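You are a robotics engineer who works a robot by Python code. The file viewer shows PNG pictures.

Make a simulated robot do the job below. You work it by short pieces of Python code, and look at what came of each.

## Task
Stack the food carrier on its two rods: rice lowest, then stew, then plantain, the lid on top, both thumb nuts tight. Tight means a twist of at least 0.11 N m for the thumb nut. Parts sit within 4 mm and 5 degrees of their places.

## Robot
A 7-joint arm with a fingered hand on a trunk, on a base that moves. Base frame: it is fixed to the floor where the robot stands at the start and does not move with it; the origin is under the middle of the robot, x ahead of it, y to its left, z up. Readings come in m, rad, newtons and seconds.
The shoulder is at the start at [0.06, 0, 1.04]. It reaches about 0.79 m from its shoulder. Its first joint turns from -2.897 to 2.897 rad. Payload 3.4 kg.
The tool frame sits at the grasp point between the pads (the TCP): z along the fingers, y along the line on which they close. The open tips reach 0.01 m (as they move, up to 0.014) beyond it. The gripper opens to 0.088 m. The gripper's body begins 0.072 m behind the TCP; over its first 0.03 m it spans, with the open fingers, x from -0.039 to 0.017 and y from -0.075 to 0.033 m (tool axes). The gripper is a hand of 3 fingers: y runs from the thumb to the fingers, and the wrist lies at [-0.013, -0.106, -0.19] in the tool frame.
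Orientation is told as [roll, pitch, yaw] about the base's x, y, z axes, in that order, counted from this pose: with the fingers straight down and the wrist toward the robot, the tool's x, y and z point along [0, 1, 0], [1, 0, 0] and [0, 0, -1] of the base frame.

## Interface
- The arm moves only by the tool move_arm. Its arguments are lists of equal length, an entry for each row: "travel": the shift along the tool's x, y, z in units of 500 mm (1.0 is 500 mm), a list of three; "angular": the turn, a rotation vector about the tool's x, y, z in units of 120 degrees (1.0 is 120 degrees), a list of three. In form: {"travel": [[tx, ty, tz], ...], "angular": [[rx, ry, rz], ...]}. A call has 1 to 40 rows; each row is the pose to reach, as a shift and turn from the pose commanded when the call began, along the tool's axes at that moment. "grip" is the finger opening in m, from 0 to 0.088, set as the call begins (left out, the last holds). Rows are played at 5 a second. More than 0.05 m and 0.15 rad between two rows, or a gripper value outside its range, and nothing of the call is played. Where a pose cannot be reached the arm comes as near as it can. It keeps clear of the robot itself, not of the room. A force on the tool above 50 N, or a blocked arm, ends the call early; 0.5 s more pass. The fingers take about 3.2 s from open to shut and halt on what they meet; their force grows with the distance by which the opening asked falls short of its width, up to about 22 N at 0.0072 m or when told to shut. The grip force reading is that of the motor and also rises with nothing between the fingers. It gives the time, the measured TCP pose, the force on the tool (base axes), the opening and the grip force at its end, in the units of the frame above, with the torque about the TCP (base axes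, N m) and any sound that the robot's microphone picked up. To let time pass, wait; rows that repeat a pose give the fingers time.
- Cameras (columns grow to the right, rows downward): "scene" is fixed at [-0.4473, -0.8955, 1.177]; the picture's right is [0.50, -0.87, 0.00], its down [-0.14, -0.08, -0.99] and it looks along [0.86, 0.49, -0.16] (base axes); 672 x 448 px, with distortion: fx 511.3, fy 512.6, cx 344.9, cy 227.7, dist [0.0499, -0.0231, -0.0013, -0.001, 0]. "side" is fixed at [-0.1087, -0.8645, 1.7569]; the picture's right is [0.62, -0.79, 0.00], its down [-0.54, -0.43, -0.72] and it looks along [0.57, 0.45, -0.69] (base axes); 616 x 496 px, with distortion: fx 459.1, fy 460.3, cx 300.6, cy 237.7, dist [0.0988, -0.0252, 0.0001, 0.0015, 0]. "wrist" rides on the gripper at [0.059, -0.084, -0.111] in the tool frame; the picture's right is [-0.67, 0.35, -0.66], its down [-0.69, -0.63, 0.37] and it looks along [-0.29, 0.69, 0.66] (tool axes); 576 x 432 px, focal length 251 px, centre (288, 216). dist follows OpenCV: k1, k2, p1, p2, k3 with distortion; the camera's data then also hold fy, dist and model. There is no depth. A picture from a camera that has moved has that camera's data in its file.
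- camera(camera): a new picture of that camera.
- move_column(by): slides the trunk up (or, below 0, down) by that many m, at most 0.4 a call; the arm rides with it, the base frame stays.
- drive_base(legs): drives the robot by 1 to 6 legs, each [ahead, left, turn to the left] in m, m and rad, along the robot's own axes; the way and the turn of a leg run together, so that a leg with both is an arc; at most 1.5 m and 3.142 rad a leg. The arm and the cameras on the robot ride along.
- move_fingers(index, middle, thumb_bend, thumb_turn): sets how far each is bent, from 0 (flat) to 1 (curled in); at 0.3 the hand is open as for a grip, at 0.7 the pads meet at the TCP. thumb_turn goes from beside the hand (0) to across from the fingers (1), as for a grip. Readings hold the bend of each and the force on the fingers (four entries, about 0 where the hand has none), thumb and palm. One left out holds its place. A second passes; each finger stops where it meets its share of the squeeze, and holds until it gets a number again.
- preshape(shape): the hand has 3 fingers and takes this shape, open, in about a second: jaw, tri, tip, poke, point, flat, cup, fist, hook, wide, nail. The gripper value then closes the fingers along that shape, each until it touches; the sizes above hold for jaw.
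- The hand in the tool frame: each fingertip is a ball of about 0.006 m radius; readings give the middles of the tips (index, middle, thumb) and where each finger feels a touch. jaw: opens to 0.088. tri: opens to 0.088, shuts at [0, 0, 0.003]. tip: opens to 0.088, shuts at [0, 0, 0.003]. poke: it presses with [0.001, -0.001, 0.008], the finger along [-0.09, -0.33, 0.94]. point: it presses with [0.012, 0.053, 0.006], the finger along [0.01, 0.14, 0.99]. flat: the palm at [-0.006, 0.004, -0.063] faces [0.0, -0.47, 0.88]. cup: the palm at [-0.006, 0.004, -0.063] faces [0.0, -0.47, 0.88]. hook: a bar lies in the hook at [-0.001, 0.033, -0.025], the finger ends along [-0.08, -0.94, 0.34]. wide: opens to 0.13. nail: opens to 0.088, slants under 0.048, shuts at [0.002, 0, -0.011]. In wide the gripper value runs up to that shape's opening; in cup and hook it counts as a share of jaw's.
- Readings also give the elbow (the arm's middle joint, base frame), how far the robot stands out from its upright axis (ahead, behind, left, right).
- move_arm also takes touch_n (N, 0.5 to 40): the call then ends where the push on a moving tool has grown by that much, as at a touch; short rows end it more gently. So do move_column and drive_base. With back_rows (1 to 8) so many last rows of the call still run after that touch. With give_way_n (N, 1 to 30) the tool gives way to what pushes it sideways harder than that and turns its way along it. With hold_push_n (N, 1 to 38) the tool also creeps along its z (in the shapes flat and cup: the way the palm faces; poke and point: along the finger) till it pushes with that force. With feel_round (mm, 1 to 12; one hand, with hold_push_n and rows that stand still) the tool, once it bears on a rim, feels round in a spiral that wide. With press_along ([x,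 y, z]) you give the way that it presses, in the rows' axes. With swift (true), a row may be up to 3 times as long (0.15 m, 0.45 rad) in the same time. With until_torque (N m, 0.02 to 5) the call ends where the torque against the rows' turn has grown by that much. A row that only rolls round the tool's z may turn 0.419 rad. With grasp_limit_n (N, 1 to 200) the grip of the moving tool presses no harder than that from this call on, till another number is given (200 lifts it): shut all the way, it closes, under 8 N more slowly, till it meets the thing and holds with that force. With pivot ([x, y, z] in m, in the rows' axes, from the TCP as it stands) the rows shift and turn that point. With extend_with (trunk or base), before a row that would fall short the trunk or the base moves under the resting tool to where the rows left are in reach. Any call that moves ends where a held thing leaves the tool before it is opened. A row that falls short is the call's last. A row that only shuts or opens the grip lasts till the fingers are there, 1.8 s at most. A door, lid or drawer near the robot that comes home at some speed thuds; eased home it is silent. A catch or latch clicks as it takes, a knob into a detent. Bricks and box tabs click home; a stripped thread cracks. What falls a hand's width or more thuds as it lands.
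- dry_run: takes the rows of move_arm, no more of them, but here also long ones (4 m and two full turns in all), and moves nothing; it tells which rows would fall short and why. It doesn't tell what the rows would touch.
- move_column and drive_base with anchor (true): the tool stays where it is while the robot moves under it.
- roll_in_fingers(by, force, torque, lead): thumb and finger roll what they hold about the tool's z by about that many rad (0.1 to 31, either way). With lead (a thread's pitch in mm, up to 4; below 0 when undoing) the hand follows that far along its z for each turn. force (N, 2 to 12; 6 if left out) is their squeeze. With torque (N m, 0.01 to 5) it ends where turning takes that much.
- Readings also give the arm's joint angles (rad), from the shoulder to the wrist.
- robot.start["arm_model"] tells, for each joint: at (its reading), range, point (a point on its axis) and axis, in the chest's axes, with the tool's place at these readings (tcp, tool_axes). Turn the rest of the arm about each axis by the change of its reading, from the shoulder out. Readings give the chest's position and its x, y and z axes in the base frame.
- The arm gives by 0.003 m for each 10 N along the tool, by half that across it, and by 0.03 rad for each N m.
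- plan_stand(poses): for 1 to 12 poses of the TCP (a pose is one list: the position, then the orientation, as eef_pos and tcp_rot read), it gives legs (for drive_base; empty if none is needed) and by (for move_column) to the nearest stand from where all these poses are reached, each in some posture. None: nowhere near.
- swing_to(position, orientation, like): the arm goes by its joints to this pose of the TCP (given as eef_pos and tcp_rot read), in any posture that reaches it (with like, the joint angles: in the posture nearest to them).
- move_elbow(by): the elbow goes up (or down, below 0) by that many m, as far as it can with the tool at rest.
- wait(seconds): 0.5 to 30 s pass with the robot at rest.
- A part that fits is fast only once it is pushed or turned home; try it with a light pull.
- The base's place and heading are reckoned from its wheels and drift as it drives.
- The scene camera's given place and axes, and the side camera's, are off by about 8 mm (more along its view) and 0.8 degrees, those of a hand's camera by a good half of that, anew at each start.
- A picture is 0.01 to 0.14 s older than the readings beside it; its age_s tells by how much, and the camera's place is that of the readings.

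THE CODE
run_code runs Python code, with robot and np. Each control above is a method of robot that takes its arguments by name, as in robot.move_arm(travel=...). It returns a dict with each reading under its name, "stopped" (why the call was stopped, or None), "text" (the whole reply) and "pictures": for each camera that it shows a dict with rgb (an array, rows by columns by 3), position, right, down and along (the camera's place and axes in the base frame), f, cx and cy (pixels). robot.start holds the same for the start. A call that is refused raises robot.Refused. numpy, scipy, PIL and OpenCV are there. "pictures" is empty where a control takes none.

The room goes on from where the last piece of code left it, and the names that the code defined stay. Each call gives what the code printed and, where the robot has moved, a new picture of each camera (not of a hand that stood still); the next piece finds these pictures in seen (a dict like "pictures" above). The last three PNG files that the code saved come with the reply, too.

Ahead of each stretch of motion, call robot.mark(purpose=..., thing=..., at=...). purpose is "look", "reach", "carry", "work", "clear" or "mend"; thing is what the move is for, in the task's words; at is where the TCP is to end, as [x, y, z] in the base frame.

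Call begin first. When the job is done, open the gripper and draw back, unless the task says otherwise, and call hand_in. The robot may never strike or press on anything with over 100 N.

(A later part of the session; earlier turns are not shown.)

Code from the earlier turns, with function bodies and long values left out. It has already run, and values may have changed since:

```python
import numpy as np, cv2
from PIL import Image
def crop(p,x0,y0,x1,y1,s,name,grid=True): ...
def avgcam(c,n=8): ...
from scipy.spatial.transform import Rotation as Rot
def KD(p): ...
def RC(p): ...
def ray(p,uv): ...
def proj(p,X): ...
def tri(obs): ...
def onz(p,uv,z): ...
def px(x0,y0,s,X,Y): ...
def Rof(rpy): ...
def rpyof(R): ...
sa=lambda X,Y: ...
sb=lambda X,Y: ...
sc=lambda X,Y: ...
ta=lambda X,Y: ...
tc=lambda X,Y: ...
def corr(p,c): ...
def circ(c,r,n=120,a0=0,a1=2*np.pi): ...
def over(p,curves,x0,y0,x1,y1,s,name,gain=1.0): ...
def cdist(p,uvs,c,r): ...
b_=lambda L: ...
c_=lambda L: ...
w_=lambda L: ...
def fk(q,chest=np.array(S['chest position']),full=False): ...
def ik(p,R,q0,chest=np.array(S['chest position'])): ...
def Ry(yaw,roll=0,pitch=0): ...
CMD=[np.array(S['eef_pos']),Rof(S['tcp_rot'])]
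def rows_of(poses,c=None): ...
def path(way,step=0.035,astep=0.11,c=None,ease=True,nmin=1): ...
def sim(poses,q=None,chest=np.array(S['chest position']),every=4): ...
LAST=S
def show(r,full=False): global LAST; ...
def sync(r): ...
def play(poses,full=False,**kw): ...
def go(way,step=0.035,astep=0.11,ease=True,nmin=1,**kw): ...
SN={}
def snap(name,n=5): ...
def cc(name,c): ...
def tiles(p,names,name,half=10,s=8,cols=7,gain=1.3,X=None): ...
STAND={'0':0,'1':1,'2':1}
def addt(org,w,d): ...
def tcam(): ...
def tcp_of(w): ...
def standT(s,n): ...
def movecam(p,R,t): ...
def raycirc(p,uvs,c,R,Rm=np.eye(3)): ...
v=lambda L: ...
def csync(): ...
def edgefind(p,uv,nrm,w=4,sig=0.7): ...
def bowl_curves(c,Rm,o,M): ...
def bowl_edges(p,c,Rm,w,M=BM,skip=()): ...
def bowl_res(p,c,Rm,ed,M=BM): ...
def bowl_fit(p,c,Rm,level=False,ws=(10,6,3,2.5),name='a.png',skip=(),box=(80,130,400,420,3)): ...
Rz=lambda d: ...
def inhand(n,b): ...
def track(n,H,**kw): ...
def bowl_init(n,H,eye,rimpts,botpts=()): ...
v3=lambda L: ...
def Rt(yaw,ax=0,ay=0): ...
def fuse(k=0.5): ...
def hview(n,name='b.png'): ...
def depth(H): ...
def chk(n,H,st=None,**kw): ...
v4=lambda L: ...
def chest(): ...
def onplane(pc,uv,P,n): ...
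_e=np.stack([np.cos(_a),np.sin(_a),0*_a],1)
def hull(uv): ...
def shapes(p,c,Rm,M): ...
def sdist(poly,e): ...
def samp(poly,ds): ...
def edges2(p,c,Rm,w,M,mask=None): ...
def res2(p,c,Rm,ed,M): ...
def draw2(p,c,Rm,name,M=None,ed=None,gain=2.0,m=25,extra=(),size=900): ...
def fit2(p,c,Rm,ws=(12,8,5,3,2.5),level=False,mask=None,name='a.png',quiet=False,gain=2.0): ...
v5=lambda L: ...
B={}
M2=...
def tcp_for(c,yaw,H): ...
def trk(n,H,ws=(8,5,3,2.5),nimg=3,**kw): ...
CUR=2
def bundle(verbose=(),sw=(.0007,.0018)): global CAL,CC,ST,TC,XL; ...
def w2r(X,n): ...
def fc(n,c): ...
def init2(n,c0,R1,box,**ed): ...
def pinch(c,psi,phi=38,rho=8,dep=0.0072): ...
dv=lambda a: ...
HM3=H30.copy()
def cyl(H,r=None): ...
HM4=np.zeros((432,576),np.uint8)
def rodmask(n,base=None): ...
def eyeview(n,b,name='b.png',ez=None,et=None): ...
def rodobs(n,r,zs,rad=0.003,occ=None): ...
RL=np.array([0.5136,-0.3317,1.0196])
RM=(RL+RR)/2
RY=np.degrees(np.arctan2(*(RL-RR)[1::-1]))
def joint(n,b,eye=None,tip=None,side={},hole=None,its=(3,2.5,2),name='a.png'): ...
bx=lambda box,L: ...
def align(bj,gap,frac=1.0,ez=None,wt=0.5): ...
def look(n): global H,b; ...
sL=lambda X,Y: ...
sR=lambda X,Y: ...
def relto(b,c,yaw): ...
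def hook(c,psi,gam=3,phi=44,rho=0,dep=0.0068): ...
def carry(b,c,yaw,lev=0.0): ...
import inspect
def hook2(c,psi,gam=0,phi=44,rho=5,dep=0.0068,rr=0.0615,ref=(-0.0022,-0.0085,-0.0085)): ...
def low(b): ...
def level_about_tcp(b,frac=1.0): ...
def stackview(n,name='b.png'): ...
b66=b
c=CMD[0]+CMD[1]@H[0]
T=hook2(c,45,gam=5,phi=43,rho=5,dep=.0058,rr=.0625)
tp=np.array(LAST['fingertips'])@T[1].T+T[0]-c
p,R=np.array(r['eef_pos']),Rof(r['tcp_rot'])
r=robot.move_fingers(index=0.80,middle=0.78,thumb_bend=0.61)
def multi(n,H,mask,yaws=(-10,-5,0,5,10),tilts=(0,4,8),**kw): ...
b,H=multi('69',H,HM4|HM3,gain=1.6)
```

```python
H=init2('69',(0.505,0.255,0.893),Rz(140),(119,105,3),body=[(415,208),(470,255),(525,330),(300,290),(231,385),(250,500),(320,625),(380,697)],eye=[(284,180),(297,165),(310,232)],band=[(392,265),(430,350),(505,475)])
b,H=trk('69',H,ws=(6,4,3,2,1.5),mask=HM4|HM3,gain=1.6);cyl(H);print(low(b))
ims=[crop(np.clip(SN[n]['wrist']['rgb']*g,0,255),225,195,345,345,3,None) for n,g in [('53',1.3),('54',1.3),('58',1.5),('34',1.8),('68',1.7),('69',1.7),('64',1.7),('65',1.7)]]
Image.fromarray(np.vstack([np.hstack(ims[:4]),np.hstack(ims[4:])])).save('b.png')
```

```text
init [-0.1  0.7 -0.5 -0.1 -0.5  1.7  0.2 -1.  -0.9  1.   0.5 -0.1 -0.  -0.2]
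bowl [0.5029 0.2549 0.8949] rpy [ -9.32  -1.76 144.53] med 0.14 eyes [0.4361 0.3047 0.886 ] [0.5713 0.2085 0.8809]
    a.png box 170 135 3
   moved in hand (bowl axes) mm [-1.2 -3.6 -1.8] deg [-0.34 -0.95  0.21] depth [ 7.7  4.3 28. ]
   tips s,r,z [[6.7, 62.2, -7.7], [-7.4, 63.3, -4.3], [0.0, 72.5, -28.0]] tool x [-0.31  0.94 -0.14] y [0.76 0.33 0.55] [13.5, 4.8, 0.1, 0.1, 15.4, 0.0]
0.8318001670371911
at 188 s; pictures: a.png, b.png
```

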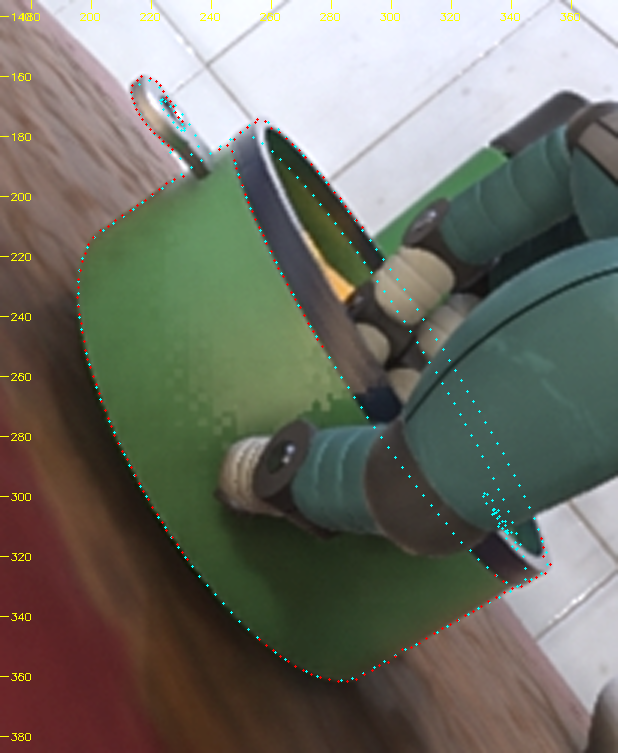

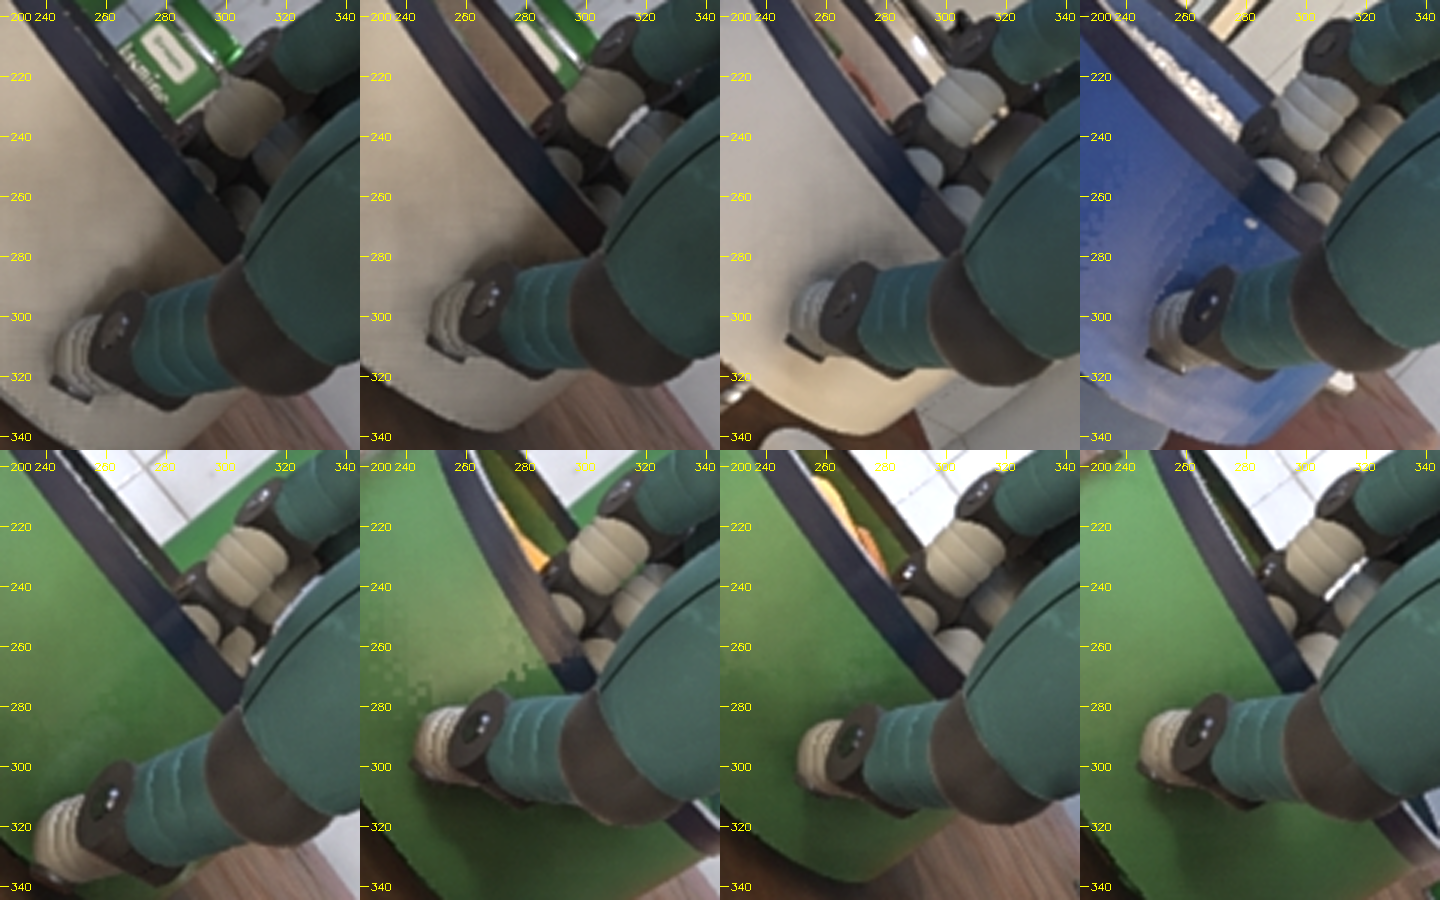

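```python
T=(CMD[0]+[0,0,.008],level_about_tcp(b,.8)@CMD[1])
robot.mark(purpose='carry',thing='plantain',at=T[0].tolist())
r=go([T],step=.002,astep=.025);print(r['fingertips'],r['bend'],r.get('touch'))
b,H=trk('70',H,ws=(8,5,3,2,1.5),mask=HM4|HM3,gain=1.6);cyl(H);print(low(b))
```

```text
t 190.1 stop None pos [0.4557, 0.237, 0.8876] rot [ -9.28 -35.64  51.11] F [-0.4, -0.2, -4.1] T [-0.13, 0.23, -0.01] w 0.0084 17.5 ff [14.0, 4.9, 0.0, 0.0, 15.2, 0.0]
   cmd [0.4555 0.2368 0.8864] [ -9.32 -35.92  51.26] q [1.665, -1.112, 2.22, 1.599, -0.148, -0.585, 0.798]
[[0.0044, -0.0052, -0.0074], [-0.0078, -0.0079, -0.0119], [0.0061, -0.0266, 0.0032]] [0.78, 0.79, 0.55, 0.97] [[0.0061, -0.0081, -0.0064], [-0.0069, -0.0122, -0.0135], [0.0036, -0.0222, 0.0054]]
bowl [0.5038 0.2559 0.8984] rpy [ -2.99  -1.92 150.79] med 0.14 eyes [0.4314 0.2971 0.8896] [0.5762 0.2161 0.8841]
    a.png box 171 138 3
   moved in hand (bowl axes) mm [-1.   0.8 -0.4] deg [-0.82 -1.71  6.37] depth [ 7.6  3.3 28.3]
   tips s,r,z [[6.3, 62.0, -7.6], [-7.2, 62.7, -3.3], [0.0, 72.3, -28.3]] tool x [-0.33  0.93 -0.18] y [0.75 0.37 0.55] [14.0, 4.9, 0.0, 0.0, 15.2, 0.0]
0.8411375910195782
at 190 s; pictures: scene, wrist, side, a.png
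```

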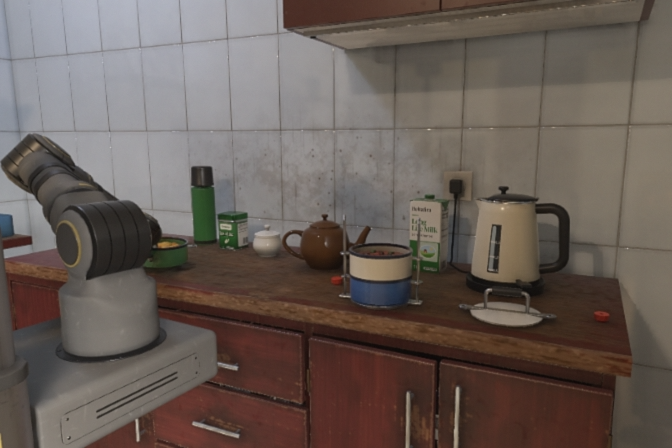

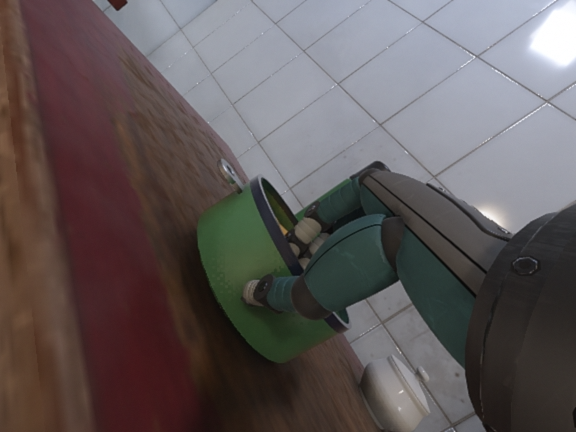

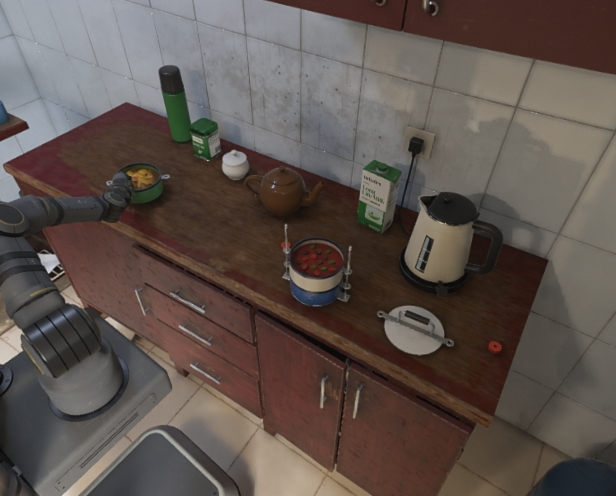

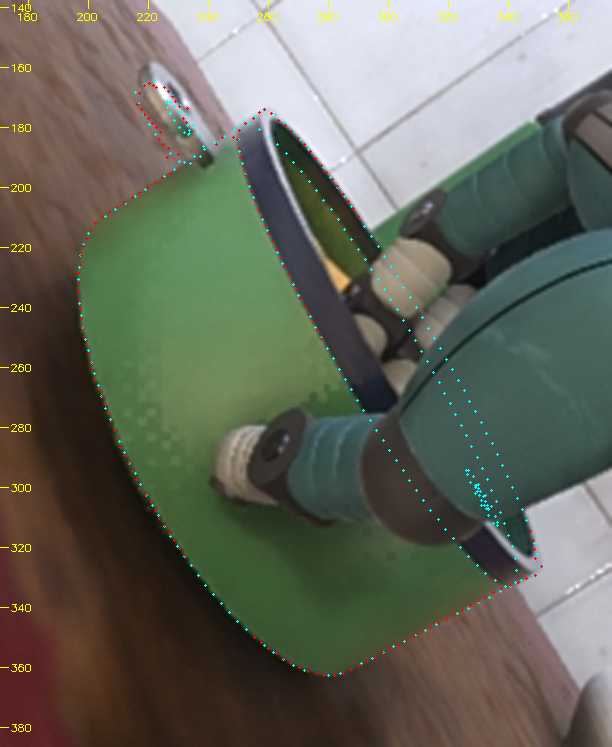

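```python
b,H=trk('70',(H[0],H[1]@Rz(-7.5)),ws=(2,1.5,1.5),mask=HM4|HM3,gain=1.6,name='c.png');cyl(H)
way=[carry(b,[0.505,0.21,0.905],140,.9),carry(b,[0.507,0.0,0.910],124,1),carry(b,[0.51,-0.13,0.925],114,1)]
way2=[carry(b,[0.515,-0.20,1.065],108,1),carry(b,[0.524,-0.31,1.095],104,1),carry(b,[RM[0],RM[1],1.092],RY,1),carry(b,[RM[0],RM[1],0.995],RY,1)]
P=path(way+way2,.04,.11);print(len(P));d=robot.dry_run(**rows_of(P));print(d['text']);sim(P,chest=chest())
assert d['text'].startswith('every row')
robot.mark(purpose='carry',thing='plantain',at=way2[-1][0].tolist())
r=go(way,step=.018,astep=.03);print(r['fingertips'],r['bend'])
b,H=trk('71',H,ws=(4,3,2,1.5),mask=HM4|HM3,gain=1.6);cyl(H);print(low(b))
```

```text
bowl [0.5038 0.2559 0.8985] rpy [ -2.67  -2.37 141.43] med 0.13 eyes [0.4389 0.3083 0.8903] [0.5686 0.2049 0.8834]
    c.png box 171 133 3
   moved in hand (bowl axes) mm [0. 0. 0.] deg [-0.03  0.01 -1.87] depth [ 7.6  3.3 28.3]
   tips s,r,z [[6.3, 62.0, -7.6], [-7.2, 62.7, -3.3], [0.0, 72.3, -28.3]] tool x [-0.33  0.93 -0.18] y [0.75 0.37 0.54] [14.0, 4.9, 0.0, 0.0, 15.2, 0.0]
23
every row is in reach
fingertips at the last pose, as now bent (base frame): [[0.472, -0.393, 0.987], [0.468, -0.405, 0.991], [0.461, -0.396, 0.966]]
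0 [0.4557 0.2239 0.8894] [ 1.66 -1.09  2.21  1.65 -0.17 -0.61  0.79] 0.0 elbow [0.06 0.01 1.14]
4 [0.4554 0.0791 0.8978] [ 1.59 -0.94  2.07  2.09 -0.18 -0.76  0.74] 0.0 elbow [ 0.04 -0.    1.18]
8 [ 0.4562 -0.0792  0.9059] [ 1.7  -0.87  1.93  2.38 -0.25 -0.94  0.74] 0.0 elbow [ 0.07 -0.02  1.2 ]
12 [ 0.4615 -0.1674  1.0156] [ 1.49 -0.65  1.37  2.4  -0.74 -0.75  0.95] 0.0 elbow [ 0.03 -0.07  1.25]
16 [ 0.4736 -0.2965  1.0849] [ 1.67 -0.4   1.16  2.2  -1.2  -0.75  1.1 ] 0.0 elbow [ 0.05 -0.14  1.29]
20 [ 0.4807 -0.3972  1.0245] [ 1.6   0.31  1.09  2.09 -1.26 -0.44  0.55] 0.0 elbow [ 0.04 -0.32  1.28]
22 [ 0.4807 -0.3972  0.9849] [ 1.5   0.42  0.98  2.12 -1.08 -0.46  0.28] 0.0 elbow [ 0.05 -0.34  1.27]
t 196.1 stop None pos [0.4592, -0.1251, 0.9129] rot [-12.2  -33.    25.61] F [0.5, -0.5, -4.9] T [-0.04, 0.26, -0.01] w 0.0085 17.2 ff [13.5, 5.3, 0.1, 0.0, 15.1, 0.0]
   cmd [ 0.4579 -0.1252  0.9149] [-12.11 -33.02  25.29] q [1.751, -0.834, 1.88, 2.421, -0.295, -0.96, 0.737]
[[0.0039, -0.0048, -0.0091], [-0.0078, -0.0079, -0.0119], [0.0061, -0.0266, 0.0032]] [0.78, 0.79, 0.55, 0.97]
bowl [ 0.5105 -0.1275  0.9246] rpy [ -0.68  -0.23 116.77] med 0.24 eyes [ 0.4732 -0.0533  0.9133] [ 0.548  -0.2015  0.9126]
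    a.png box 170 131 3
   moved in hand (bowl axes) mm [ 1.9 -0.8  0.4] deg [-0.64 -0.36  2.58] depth [ 5.9  3.1 28.2]
   tips s,r,z [[5.8, 62.3, -5.9], [-7.2, 62.9, -3.1], [0.0, 72.5, -28.2]] tool x [-0.3   0.94 -0.18] y [0.77 0.35 0.54] [13.5, 5.3, 0.1, 0.0, 15.1, 0.0]
0.8703080161443839
at 196 s; pictures: scene, wrist, side, c.png, a.png
```

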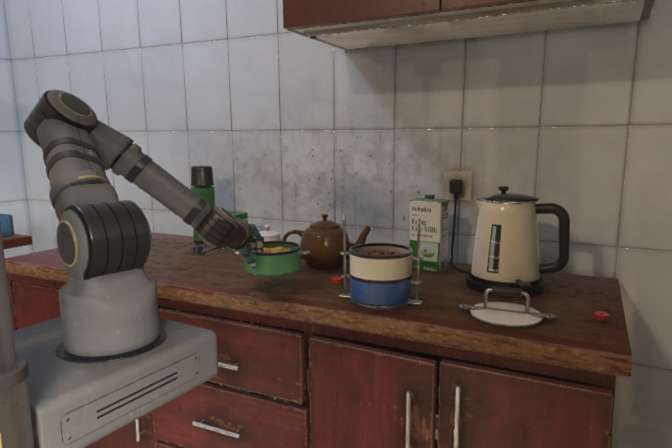

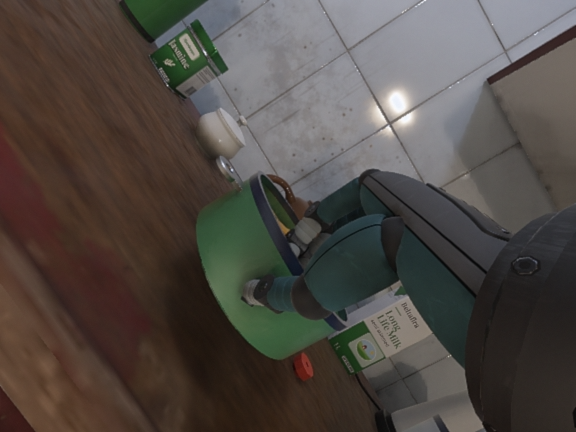

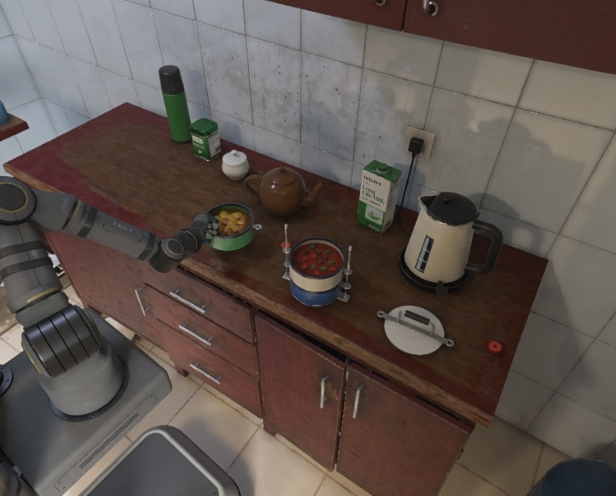

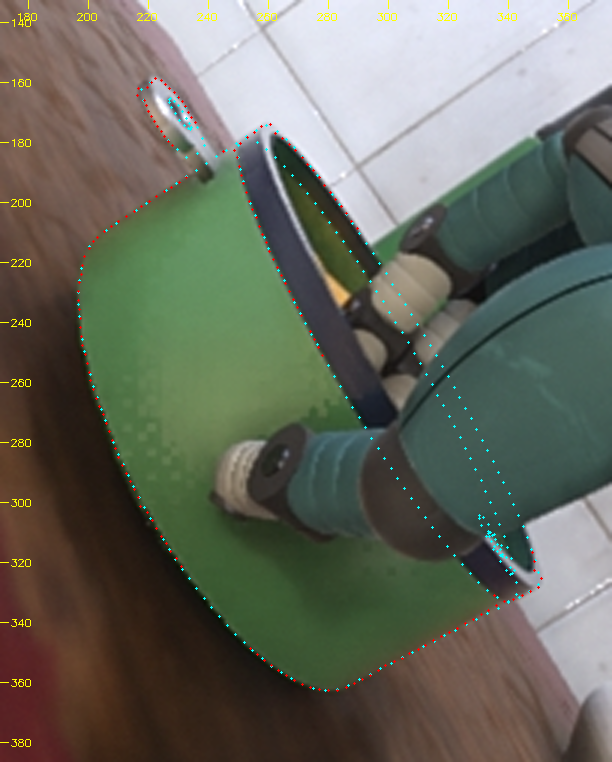

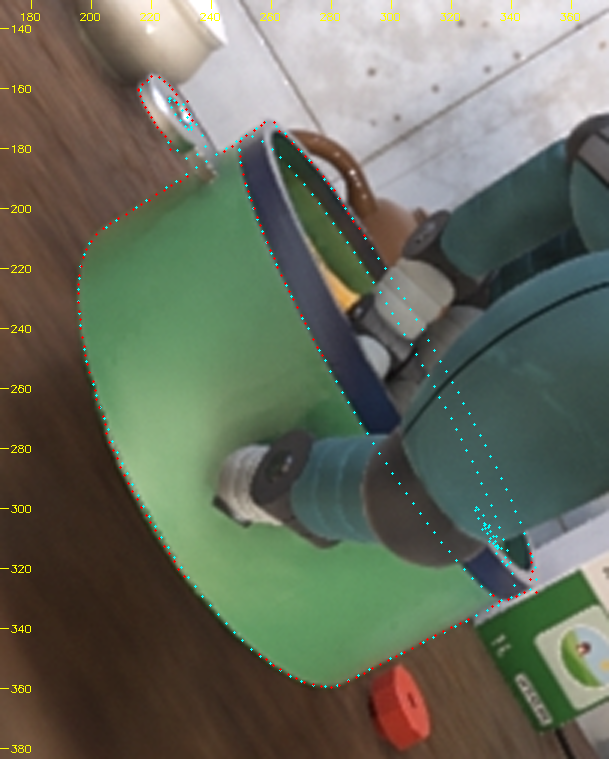

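```python
way2=[carry(b,[0.515,-0.20,1.065],110,.5),carry(b,[0.524,-0.31,1.095],105,.7),carry(b,[RM[0],RM[1]+.004,1.088],RY,.7),carry(b,[RM[0]-.0015,RM[1],1.046],RY,.7)]
P=path(way2,.015,.04)
cs=np.array([p+R@H[0] for p,R in P]);print(len(P))
assert all(np.maximum(np.hypot(*(cs[:,:2]-RL[:2]).T)-.071,cs[:,2]-.054-RL[2])>.008)
d=robot.dry_run(**rows_of(P));print(d['text']);assert d['text'].startswith('every row')
robot.mark(purpose='carry',thing='plantain',at=way2[-1][0].tolist())
r=play(P);print(r['fingertips'],r['bend'])
look('72')
```

```text
30
every row is in reach
fingertips at the last pose, as now bent (base frame): [[0.47, -0.392, 1.038], [0.467, -0.404, 1.042], [0.459, -0.395, 1.017]]
t 202.8 stop None pos [0.4793, -0.3979, 1.0333] rot [-12.66 -32.43  10.94] F [-0.7, -0.2, -3.2] T [0.06, 0.23, -0.01] w 0.0083 16.7 ff [13.4, 5.5, 0.0, 0.1, 14.8, 0.0]
   cmd [ 0.4794 -0.397   1.0357] [-12.45 -32.58  10.67] q [1.517, 0.195, 1.005, 2.11, -1.199, -0.464, 0.602]
[[0.0034, -0.0055, -0.009], [-0.0076, -0.0082, -0.0114], [0.0063, -0.0248, 0.0029]] [0.78, 0.79, 0.55, 0.97]
bowl [ 0.5273 -0.4118  1.045 ] rpy [ -0.3    0.27 105.37] med 0.33 eyes [ 0.5054 -0.3318  1.0329] [ 0.5494 -0.4918  1.0337]
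   moved in hand (bowl axes) mm [1.3 1.5 0.8] deg [-0.11  0.27  3.38] depth [ 6.9  4.4 27.6]
   tips s,r,z [[4.2, 60.7, -6.9], [-8.2, 61.1, -4.4], [0.0, 69.6, -27.6]] tool x [-0.31  0.94 -0.18] y [0.77 0.35 0.53] [13.4, 5.5, 0.0, 0.1, 14.8, 0.0]
(np.int64(175), np.int64(133), 12)
   eye-rod 1 [-8.2 -0.1  9.6]
   eye-rod -1 [ 1.9  2.4 10.4]
at 203 s; pictures: scene, wrist, side, a.png, b.png, c.png
```

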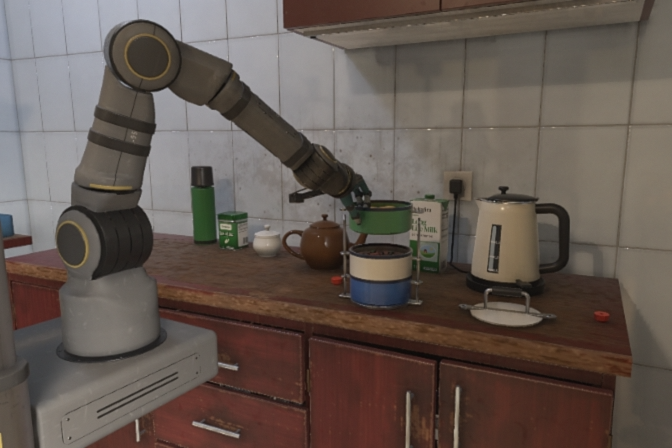

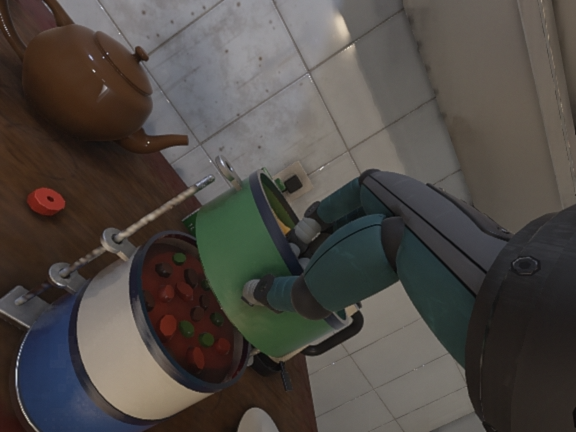

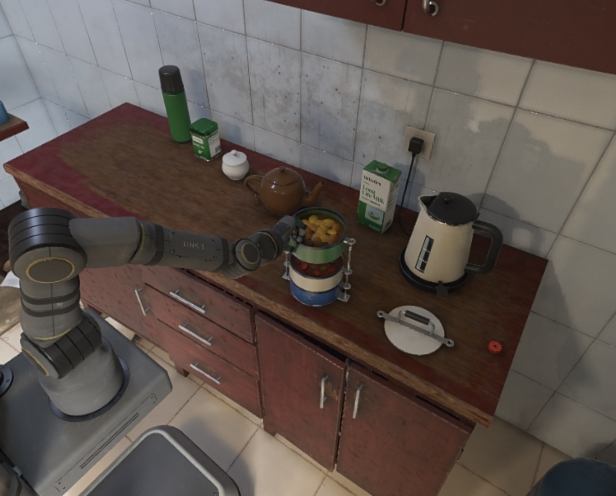

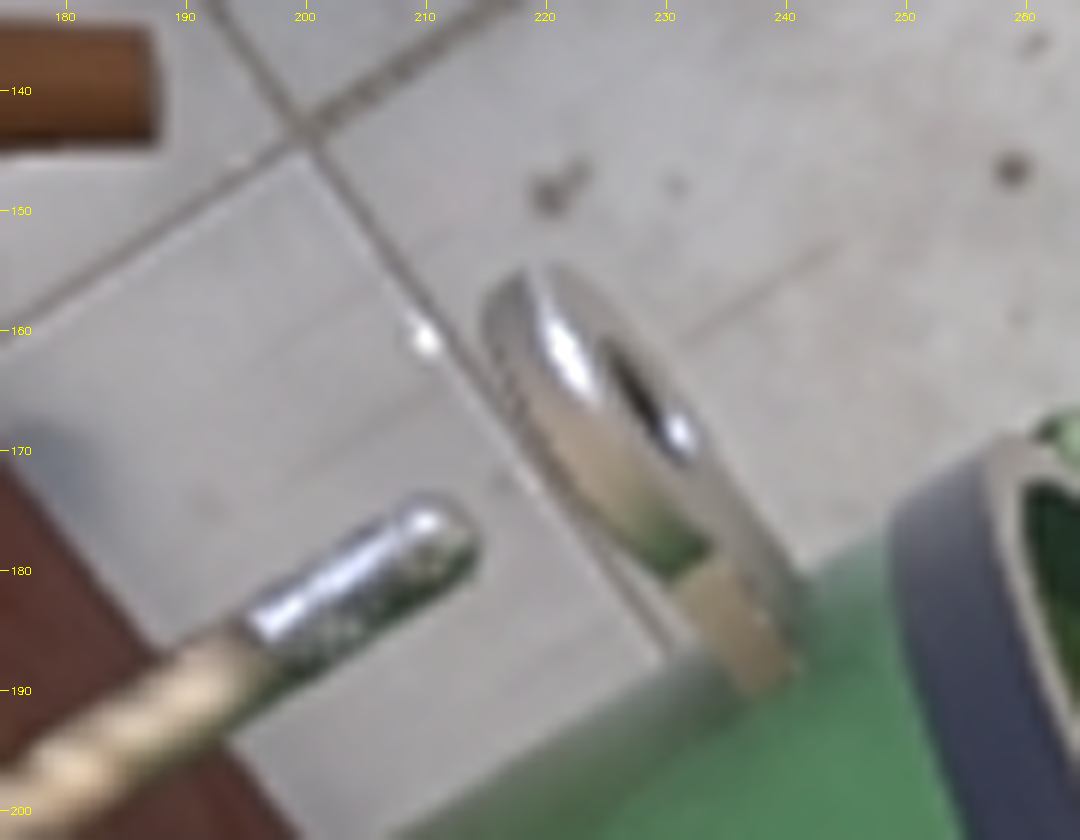

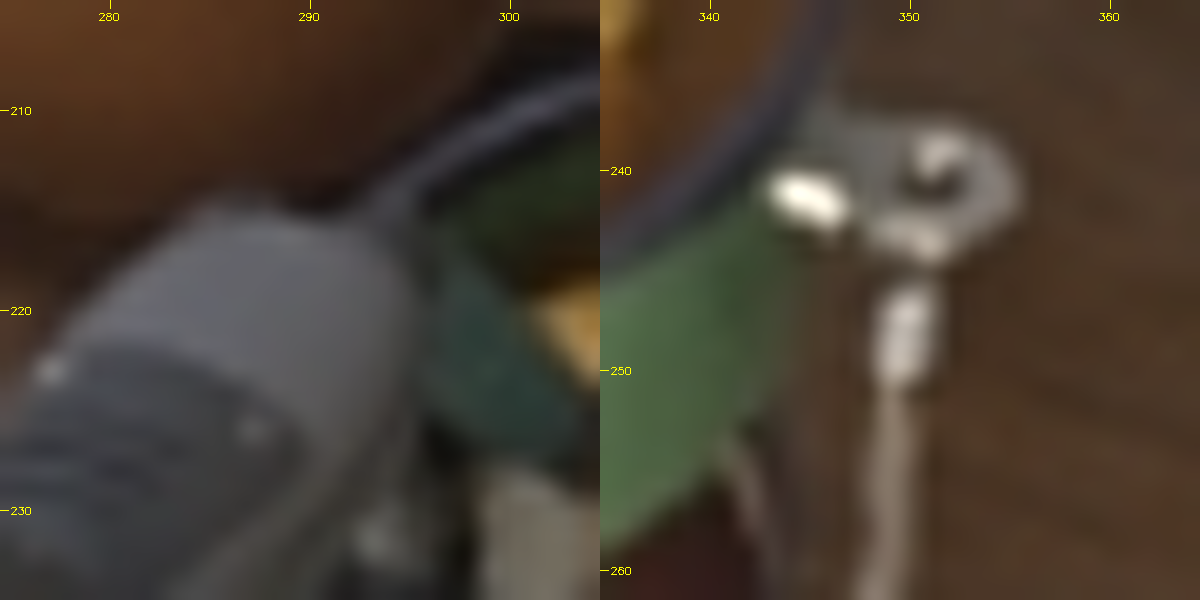

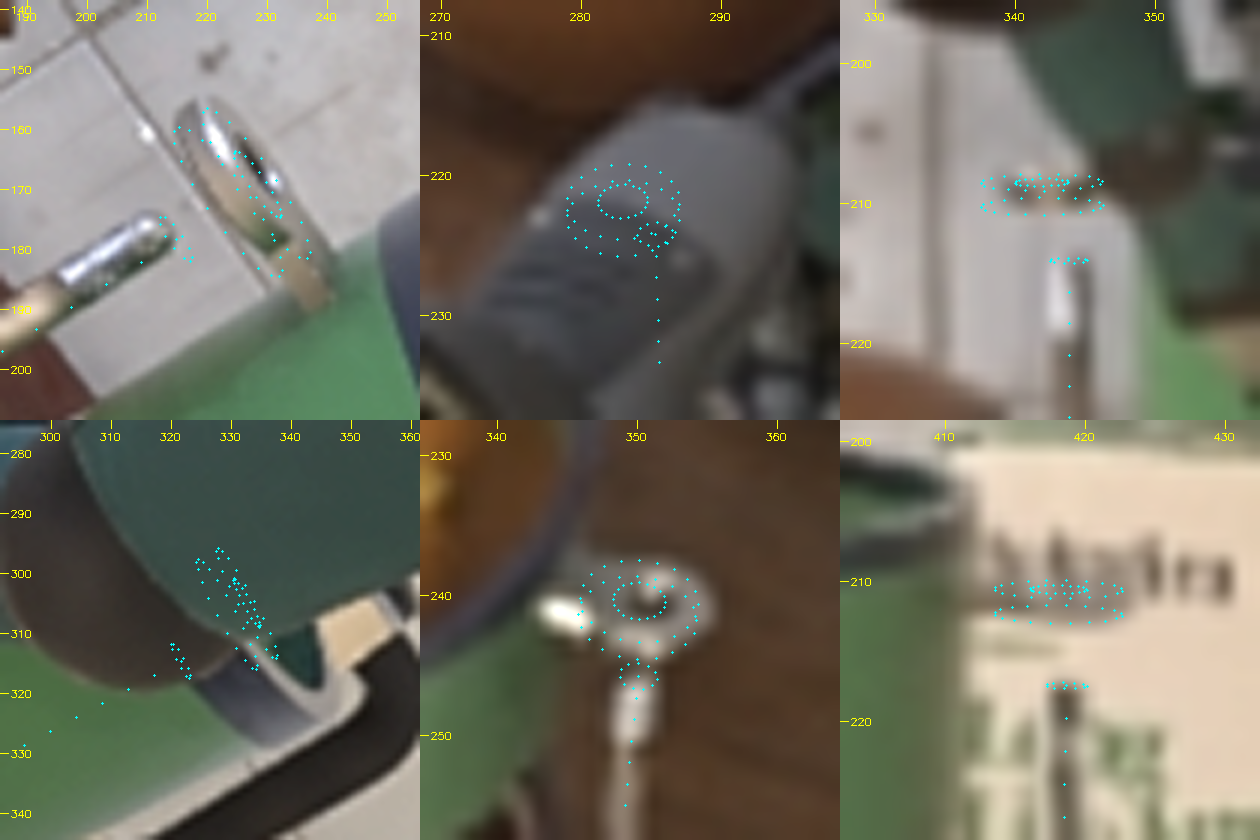

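```python
box=SN['72']['box']
bj,H=joint('72',(b[0]+[.002,-.001,0],b[1]@Rz(-2.5)),tip=px(*box,462,527),hole=px(*box,652,402),side={-1:sR(933,181)},eye=[px(*box,*a) for a in [(481,315),(545,262),(510,410),(570,505),(620,300),(690,385)]])
eyeview('72',bj,'b.png')
T=align(bj,.004);print((T[0]-CMD[0])*1000,np.degrees(Rot.from_matrix(T[1]@CMD[1].T).as_rotvec()));cyl(H)
```

```text
joint [ 0.5281 -0.4127  1.0464] [ -1.23   0.92 103.35] res [ 0.9  1.3  2.7  0.1  0.5 -0.7 -0.4  0.4 -0.4  2.5 -3.   1.7]
   eye-rod 1 [-4.3 -0.4 10.1]
   eye-rod -1 [ 0.1  0.6 12.8]
    a.png box 169 129 3
   eye-rod 1 [-4.3 -0.4 10.1]
   eye-rod -1 [ 0.1  0.6 12.8]
[ 2.5191  1.2302 -6.1484] [-0.      0.     -1.5653]
   tips s,r,z [[4.2, 59.8, -7.2], [-8.4, 60.3, -4.7], [0.0, 69.1, -27.7]] tool x [-0.3   0.94 -0.17] y [0.78 0.35 0.52] [13.4, 5.5, 0.0, 0.1, 14.8, 0.0]
at 203 s; pictures: a.png, b.png
```

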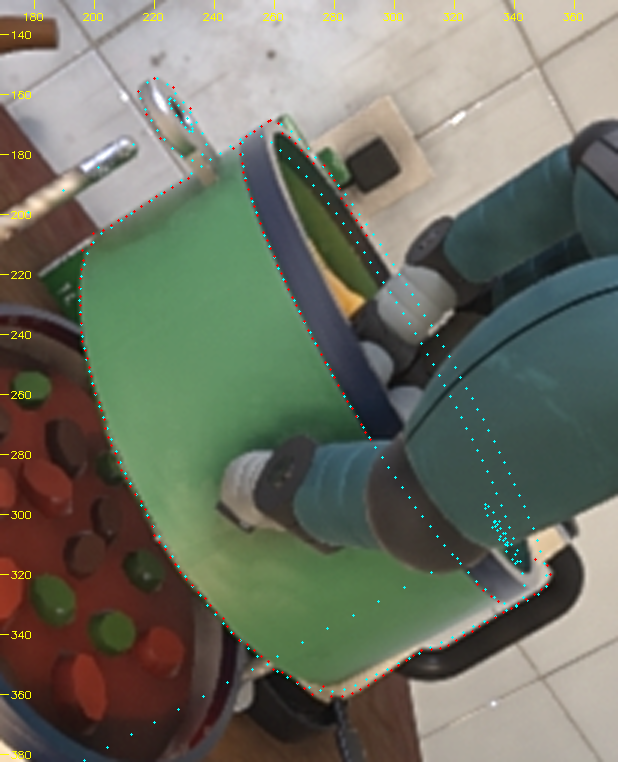

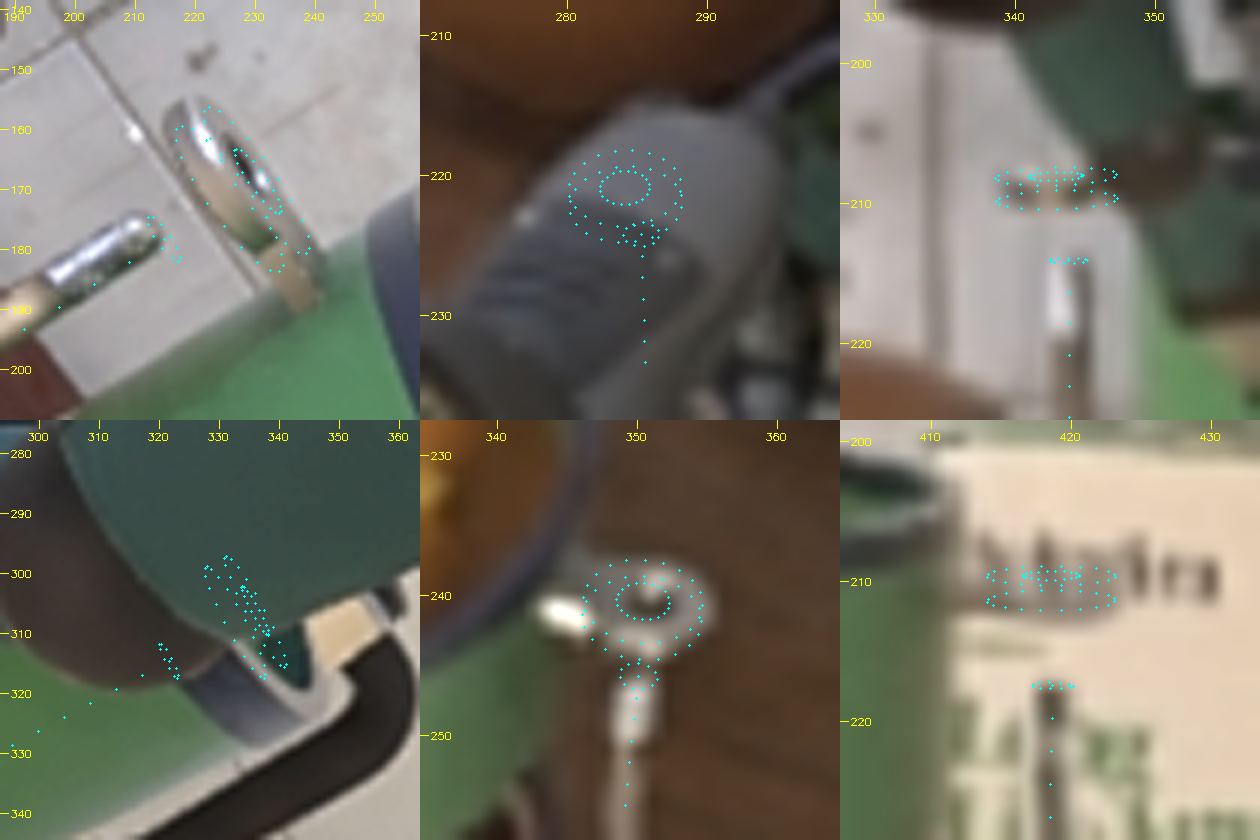

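```python
_edgefind0=edgefind
def greenimg(p):
    a=p['rgb'].astype(np.float32); g=np.clip((a[...,1]-(a[...,0]+a[...,2])/2)*2+30,1,255); q=dict(p); q['rgb']=np.dstack([g*g/255*3]*3); return q
_edges2=edges2
def edges2g(p,c,Rm,w,M,mask=None):
    e=_edges2(p,c,Rm,w,M,mask); g=_edges2(greenimg(p),c,Rm,w,M,mask)
    sh=shapes(p,c,Rm,M); top=hull(proj(p,c+np.vstack([_e*M['Rt']+[0,0,M['zt']],_e*M['Rt']+[0,0,M['zb']]])@Rm.T))
    a=e['body']; a=a[(sdist(top,a)<2.5)&(a[:,1]<260)]; gg=g['body']; gg=gg[sdist(top,gg)>3]
    lf=e['body']; lf=lf[(sdist(top,lf)>3)&(lf[:,1]<325)&(lf[:,0]<260)]
    e['body']=np.vstack([a,lf,gg[(gg[:,1]>=325)]]); return e
edges2=edges2g
p,R=tcp_of(SN['72']['wrist']);H71=inhand('71',B['71'])
bj,H=joint('72',(p+R@H71[0],R@H71[1]),its=(3,2,1.5,1.5),tip=px(*box,462,527),hole=px(*box,652,402),side={-1:sR(933,181)},eye=[px(*box,*a) for a in [(481,315),(545,262),(510,410),(570,505),(620,300),(690,385)]])
eyeview('72',bj,'b.png')
T=align(bj,.004);print((T[0]-CMD[0])*1000,np.degrees(Rot.from_matrix(T[1]@CMD[1].T).as_rotvec()));cyl(H)
```

```text
joint [ 0.5307 -0.4125  1.0444] [ -0.59  -0.38 104.33] res [ 1.   1.2  2.1  0.1  0.6 -0.9 -0.2  0.7 -0.4  2.3 -1.5  2.2]
   eye-rod 1 [-3.3 -0.2 10. ]
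   eye-rod -1 [3.9 1.5 8.9]
    a.png box 169 129 3
   eye-rod 1 [-3.3 -0.2 10. ]
   eye-rod -1 [3.9 1.5 8.9]
[ 0.3943  1.5981 -4.9031] [-0.      0.     -2.5483]
   tips s,r,z [[4.2, 62.5, -6.3], [-7.9, 63.2, -3.6], [0.0, 71.5, -26.9]] tool x [-0.28  0.94 -0.19] y [0.78 0.34 0.53] [13.4, 5.5, 0.0, 0.1, 14.8, 0.0]
at 203 s; pictures: a.png, b.png
```

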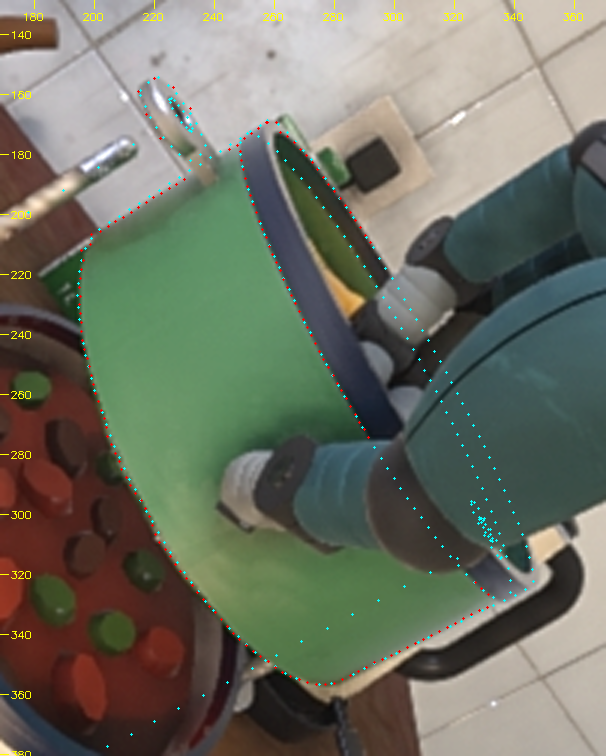

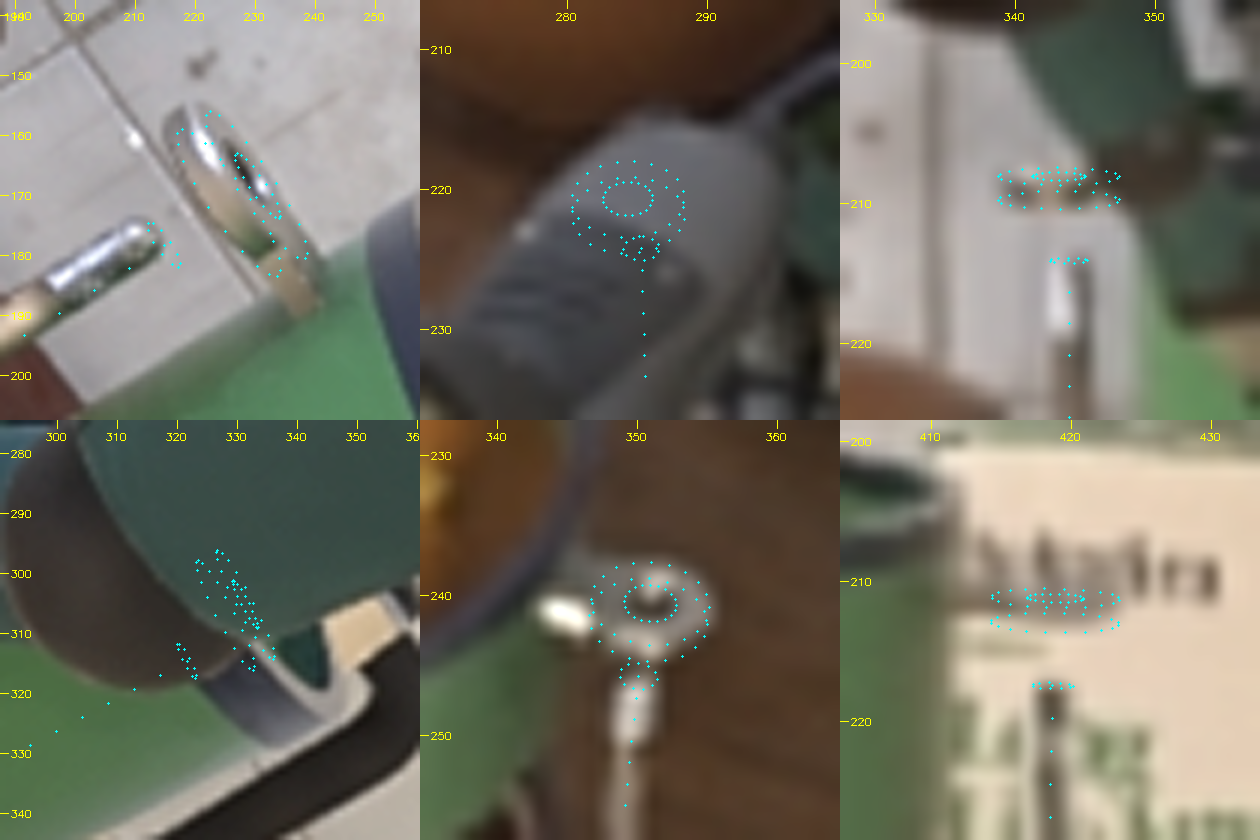

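```python
src=inspect.getsource(joint).replace("side={},","side={},scene={},").replace("            e=res2(w,c1","            for sg,uv in scene.items(): r.append((proj(fcs,c1+R1@[sg*.083,0,M2['ez']-.0018])-np.array(uv))/.25)\n            e=res2(w,c1").replace("sd=fc(n,'side');","sd=fc(n,'side'); fcs=fc(n,'scene');").replace("len(side))]","len(side)+len(scene))]").replace("*.7)","*.45)")
exec(src)
bj,H=joint('72',bj,its=(2,1.5),tip=px(*box,462,527),hole=px(*box,652,402),side={-1:sR(933,181)},scene={1:(343.6,208.9),-1:(419.1,211.4)},name=None)
T=align(bj,.004);print((T[0]-CMD[0])*1000,np.degrees(Rot.from_matrix(T[1]@CMD[1].T).as_rotvec()));cyl(H)
robot.mark(purpose='carry',thing='plantain',at=T[0].tolist())
r=go([T],step=.003,astep=.012,nmin=3)
Hk=H
look('73')
```

```text
joint [ 0.5311 -0.4126  1.0447] [ -0.64  -0.1  103.77] res [ 1.   1.2  2.4  0.3  0.9 -1.5 -0.8  0.7 -0.2  2.  -1.2  2.  -0.9 -0.1 -0.6  1.4]
   eye-rod 1 [-2.1 -0.2  9.9]
   eye-rod -1 [3.5 1.  9.6]
[-0.1649  1.3282 -5.6116] [-0.     0.    -1.982]
   tips s,r,z [[4.1, 62.7, -6.3], [-7.9, 63.3, -3.6], [0.0, 71.7, -26.9]] tool x [-0.29  0.94 -0.19] y [0.78 0.34 0.53] [13.4, 5.5, 0.0, 0.1, 14.8, 0.0]
t 204.4 stop None pos [0.4786, -0.3961, 1.0281] rot [-12.15 -32.66   8.65] F [1.1, -0.5, -4.1] T [0.07, 0.22, 0.0] w 0.0083 17.4 ff [13.4, 5.4, 0.1, 0.1, 15.1, 0.1]
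   cmd [ 0.4792 -0.3957  1.0301] [-12.45 -32.58   8.69] q [1.494, 0.185, 0.997, 2.135, -1.082, -0.447, 0.518]
bowl [ 0.5287 -0.4111  1.0402] rpy [ -0.68  -0.39 107.68] med 0.23 eyes [ 0.5036 -0.3319  1.0291] [ 0.554 -0.49   1.028]
   moved in hand (bowl axes) mm [-0.5  0.4 -0. ] deg [0.06 0.01 5.88] depth [ 6.3  3.7 26.9]
   tips s,r,z [[4.2, 62.6, -6.3], [-7.8, 63.1, -3.7], [0.0, 71.5, -26.9]] tool x [-0.29  0.94 -0.19] y [0.77 0.35 0.53] [13.4, 5.4, 0.1, 0.1, 15.1, 0.1]
(np.int64(180), np.int64(132), 12)
   eye-rod 1 [-10.   -0.1   5.8]
   eye-rod -1 [6.5 4.2 4.7]
at 204 s; pictures: scene, wrist, side, a.png, b.png, c.png
```

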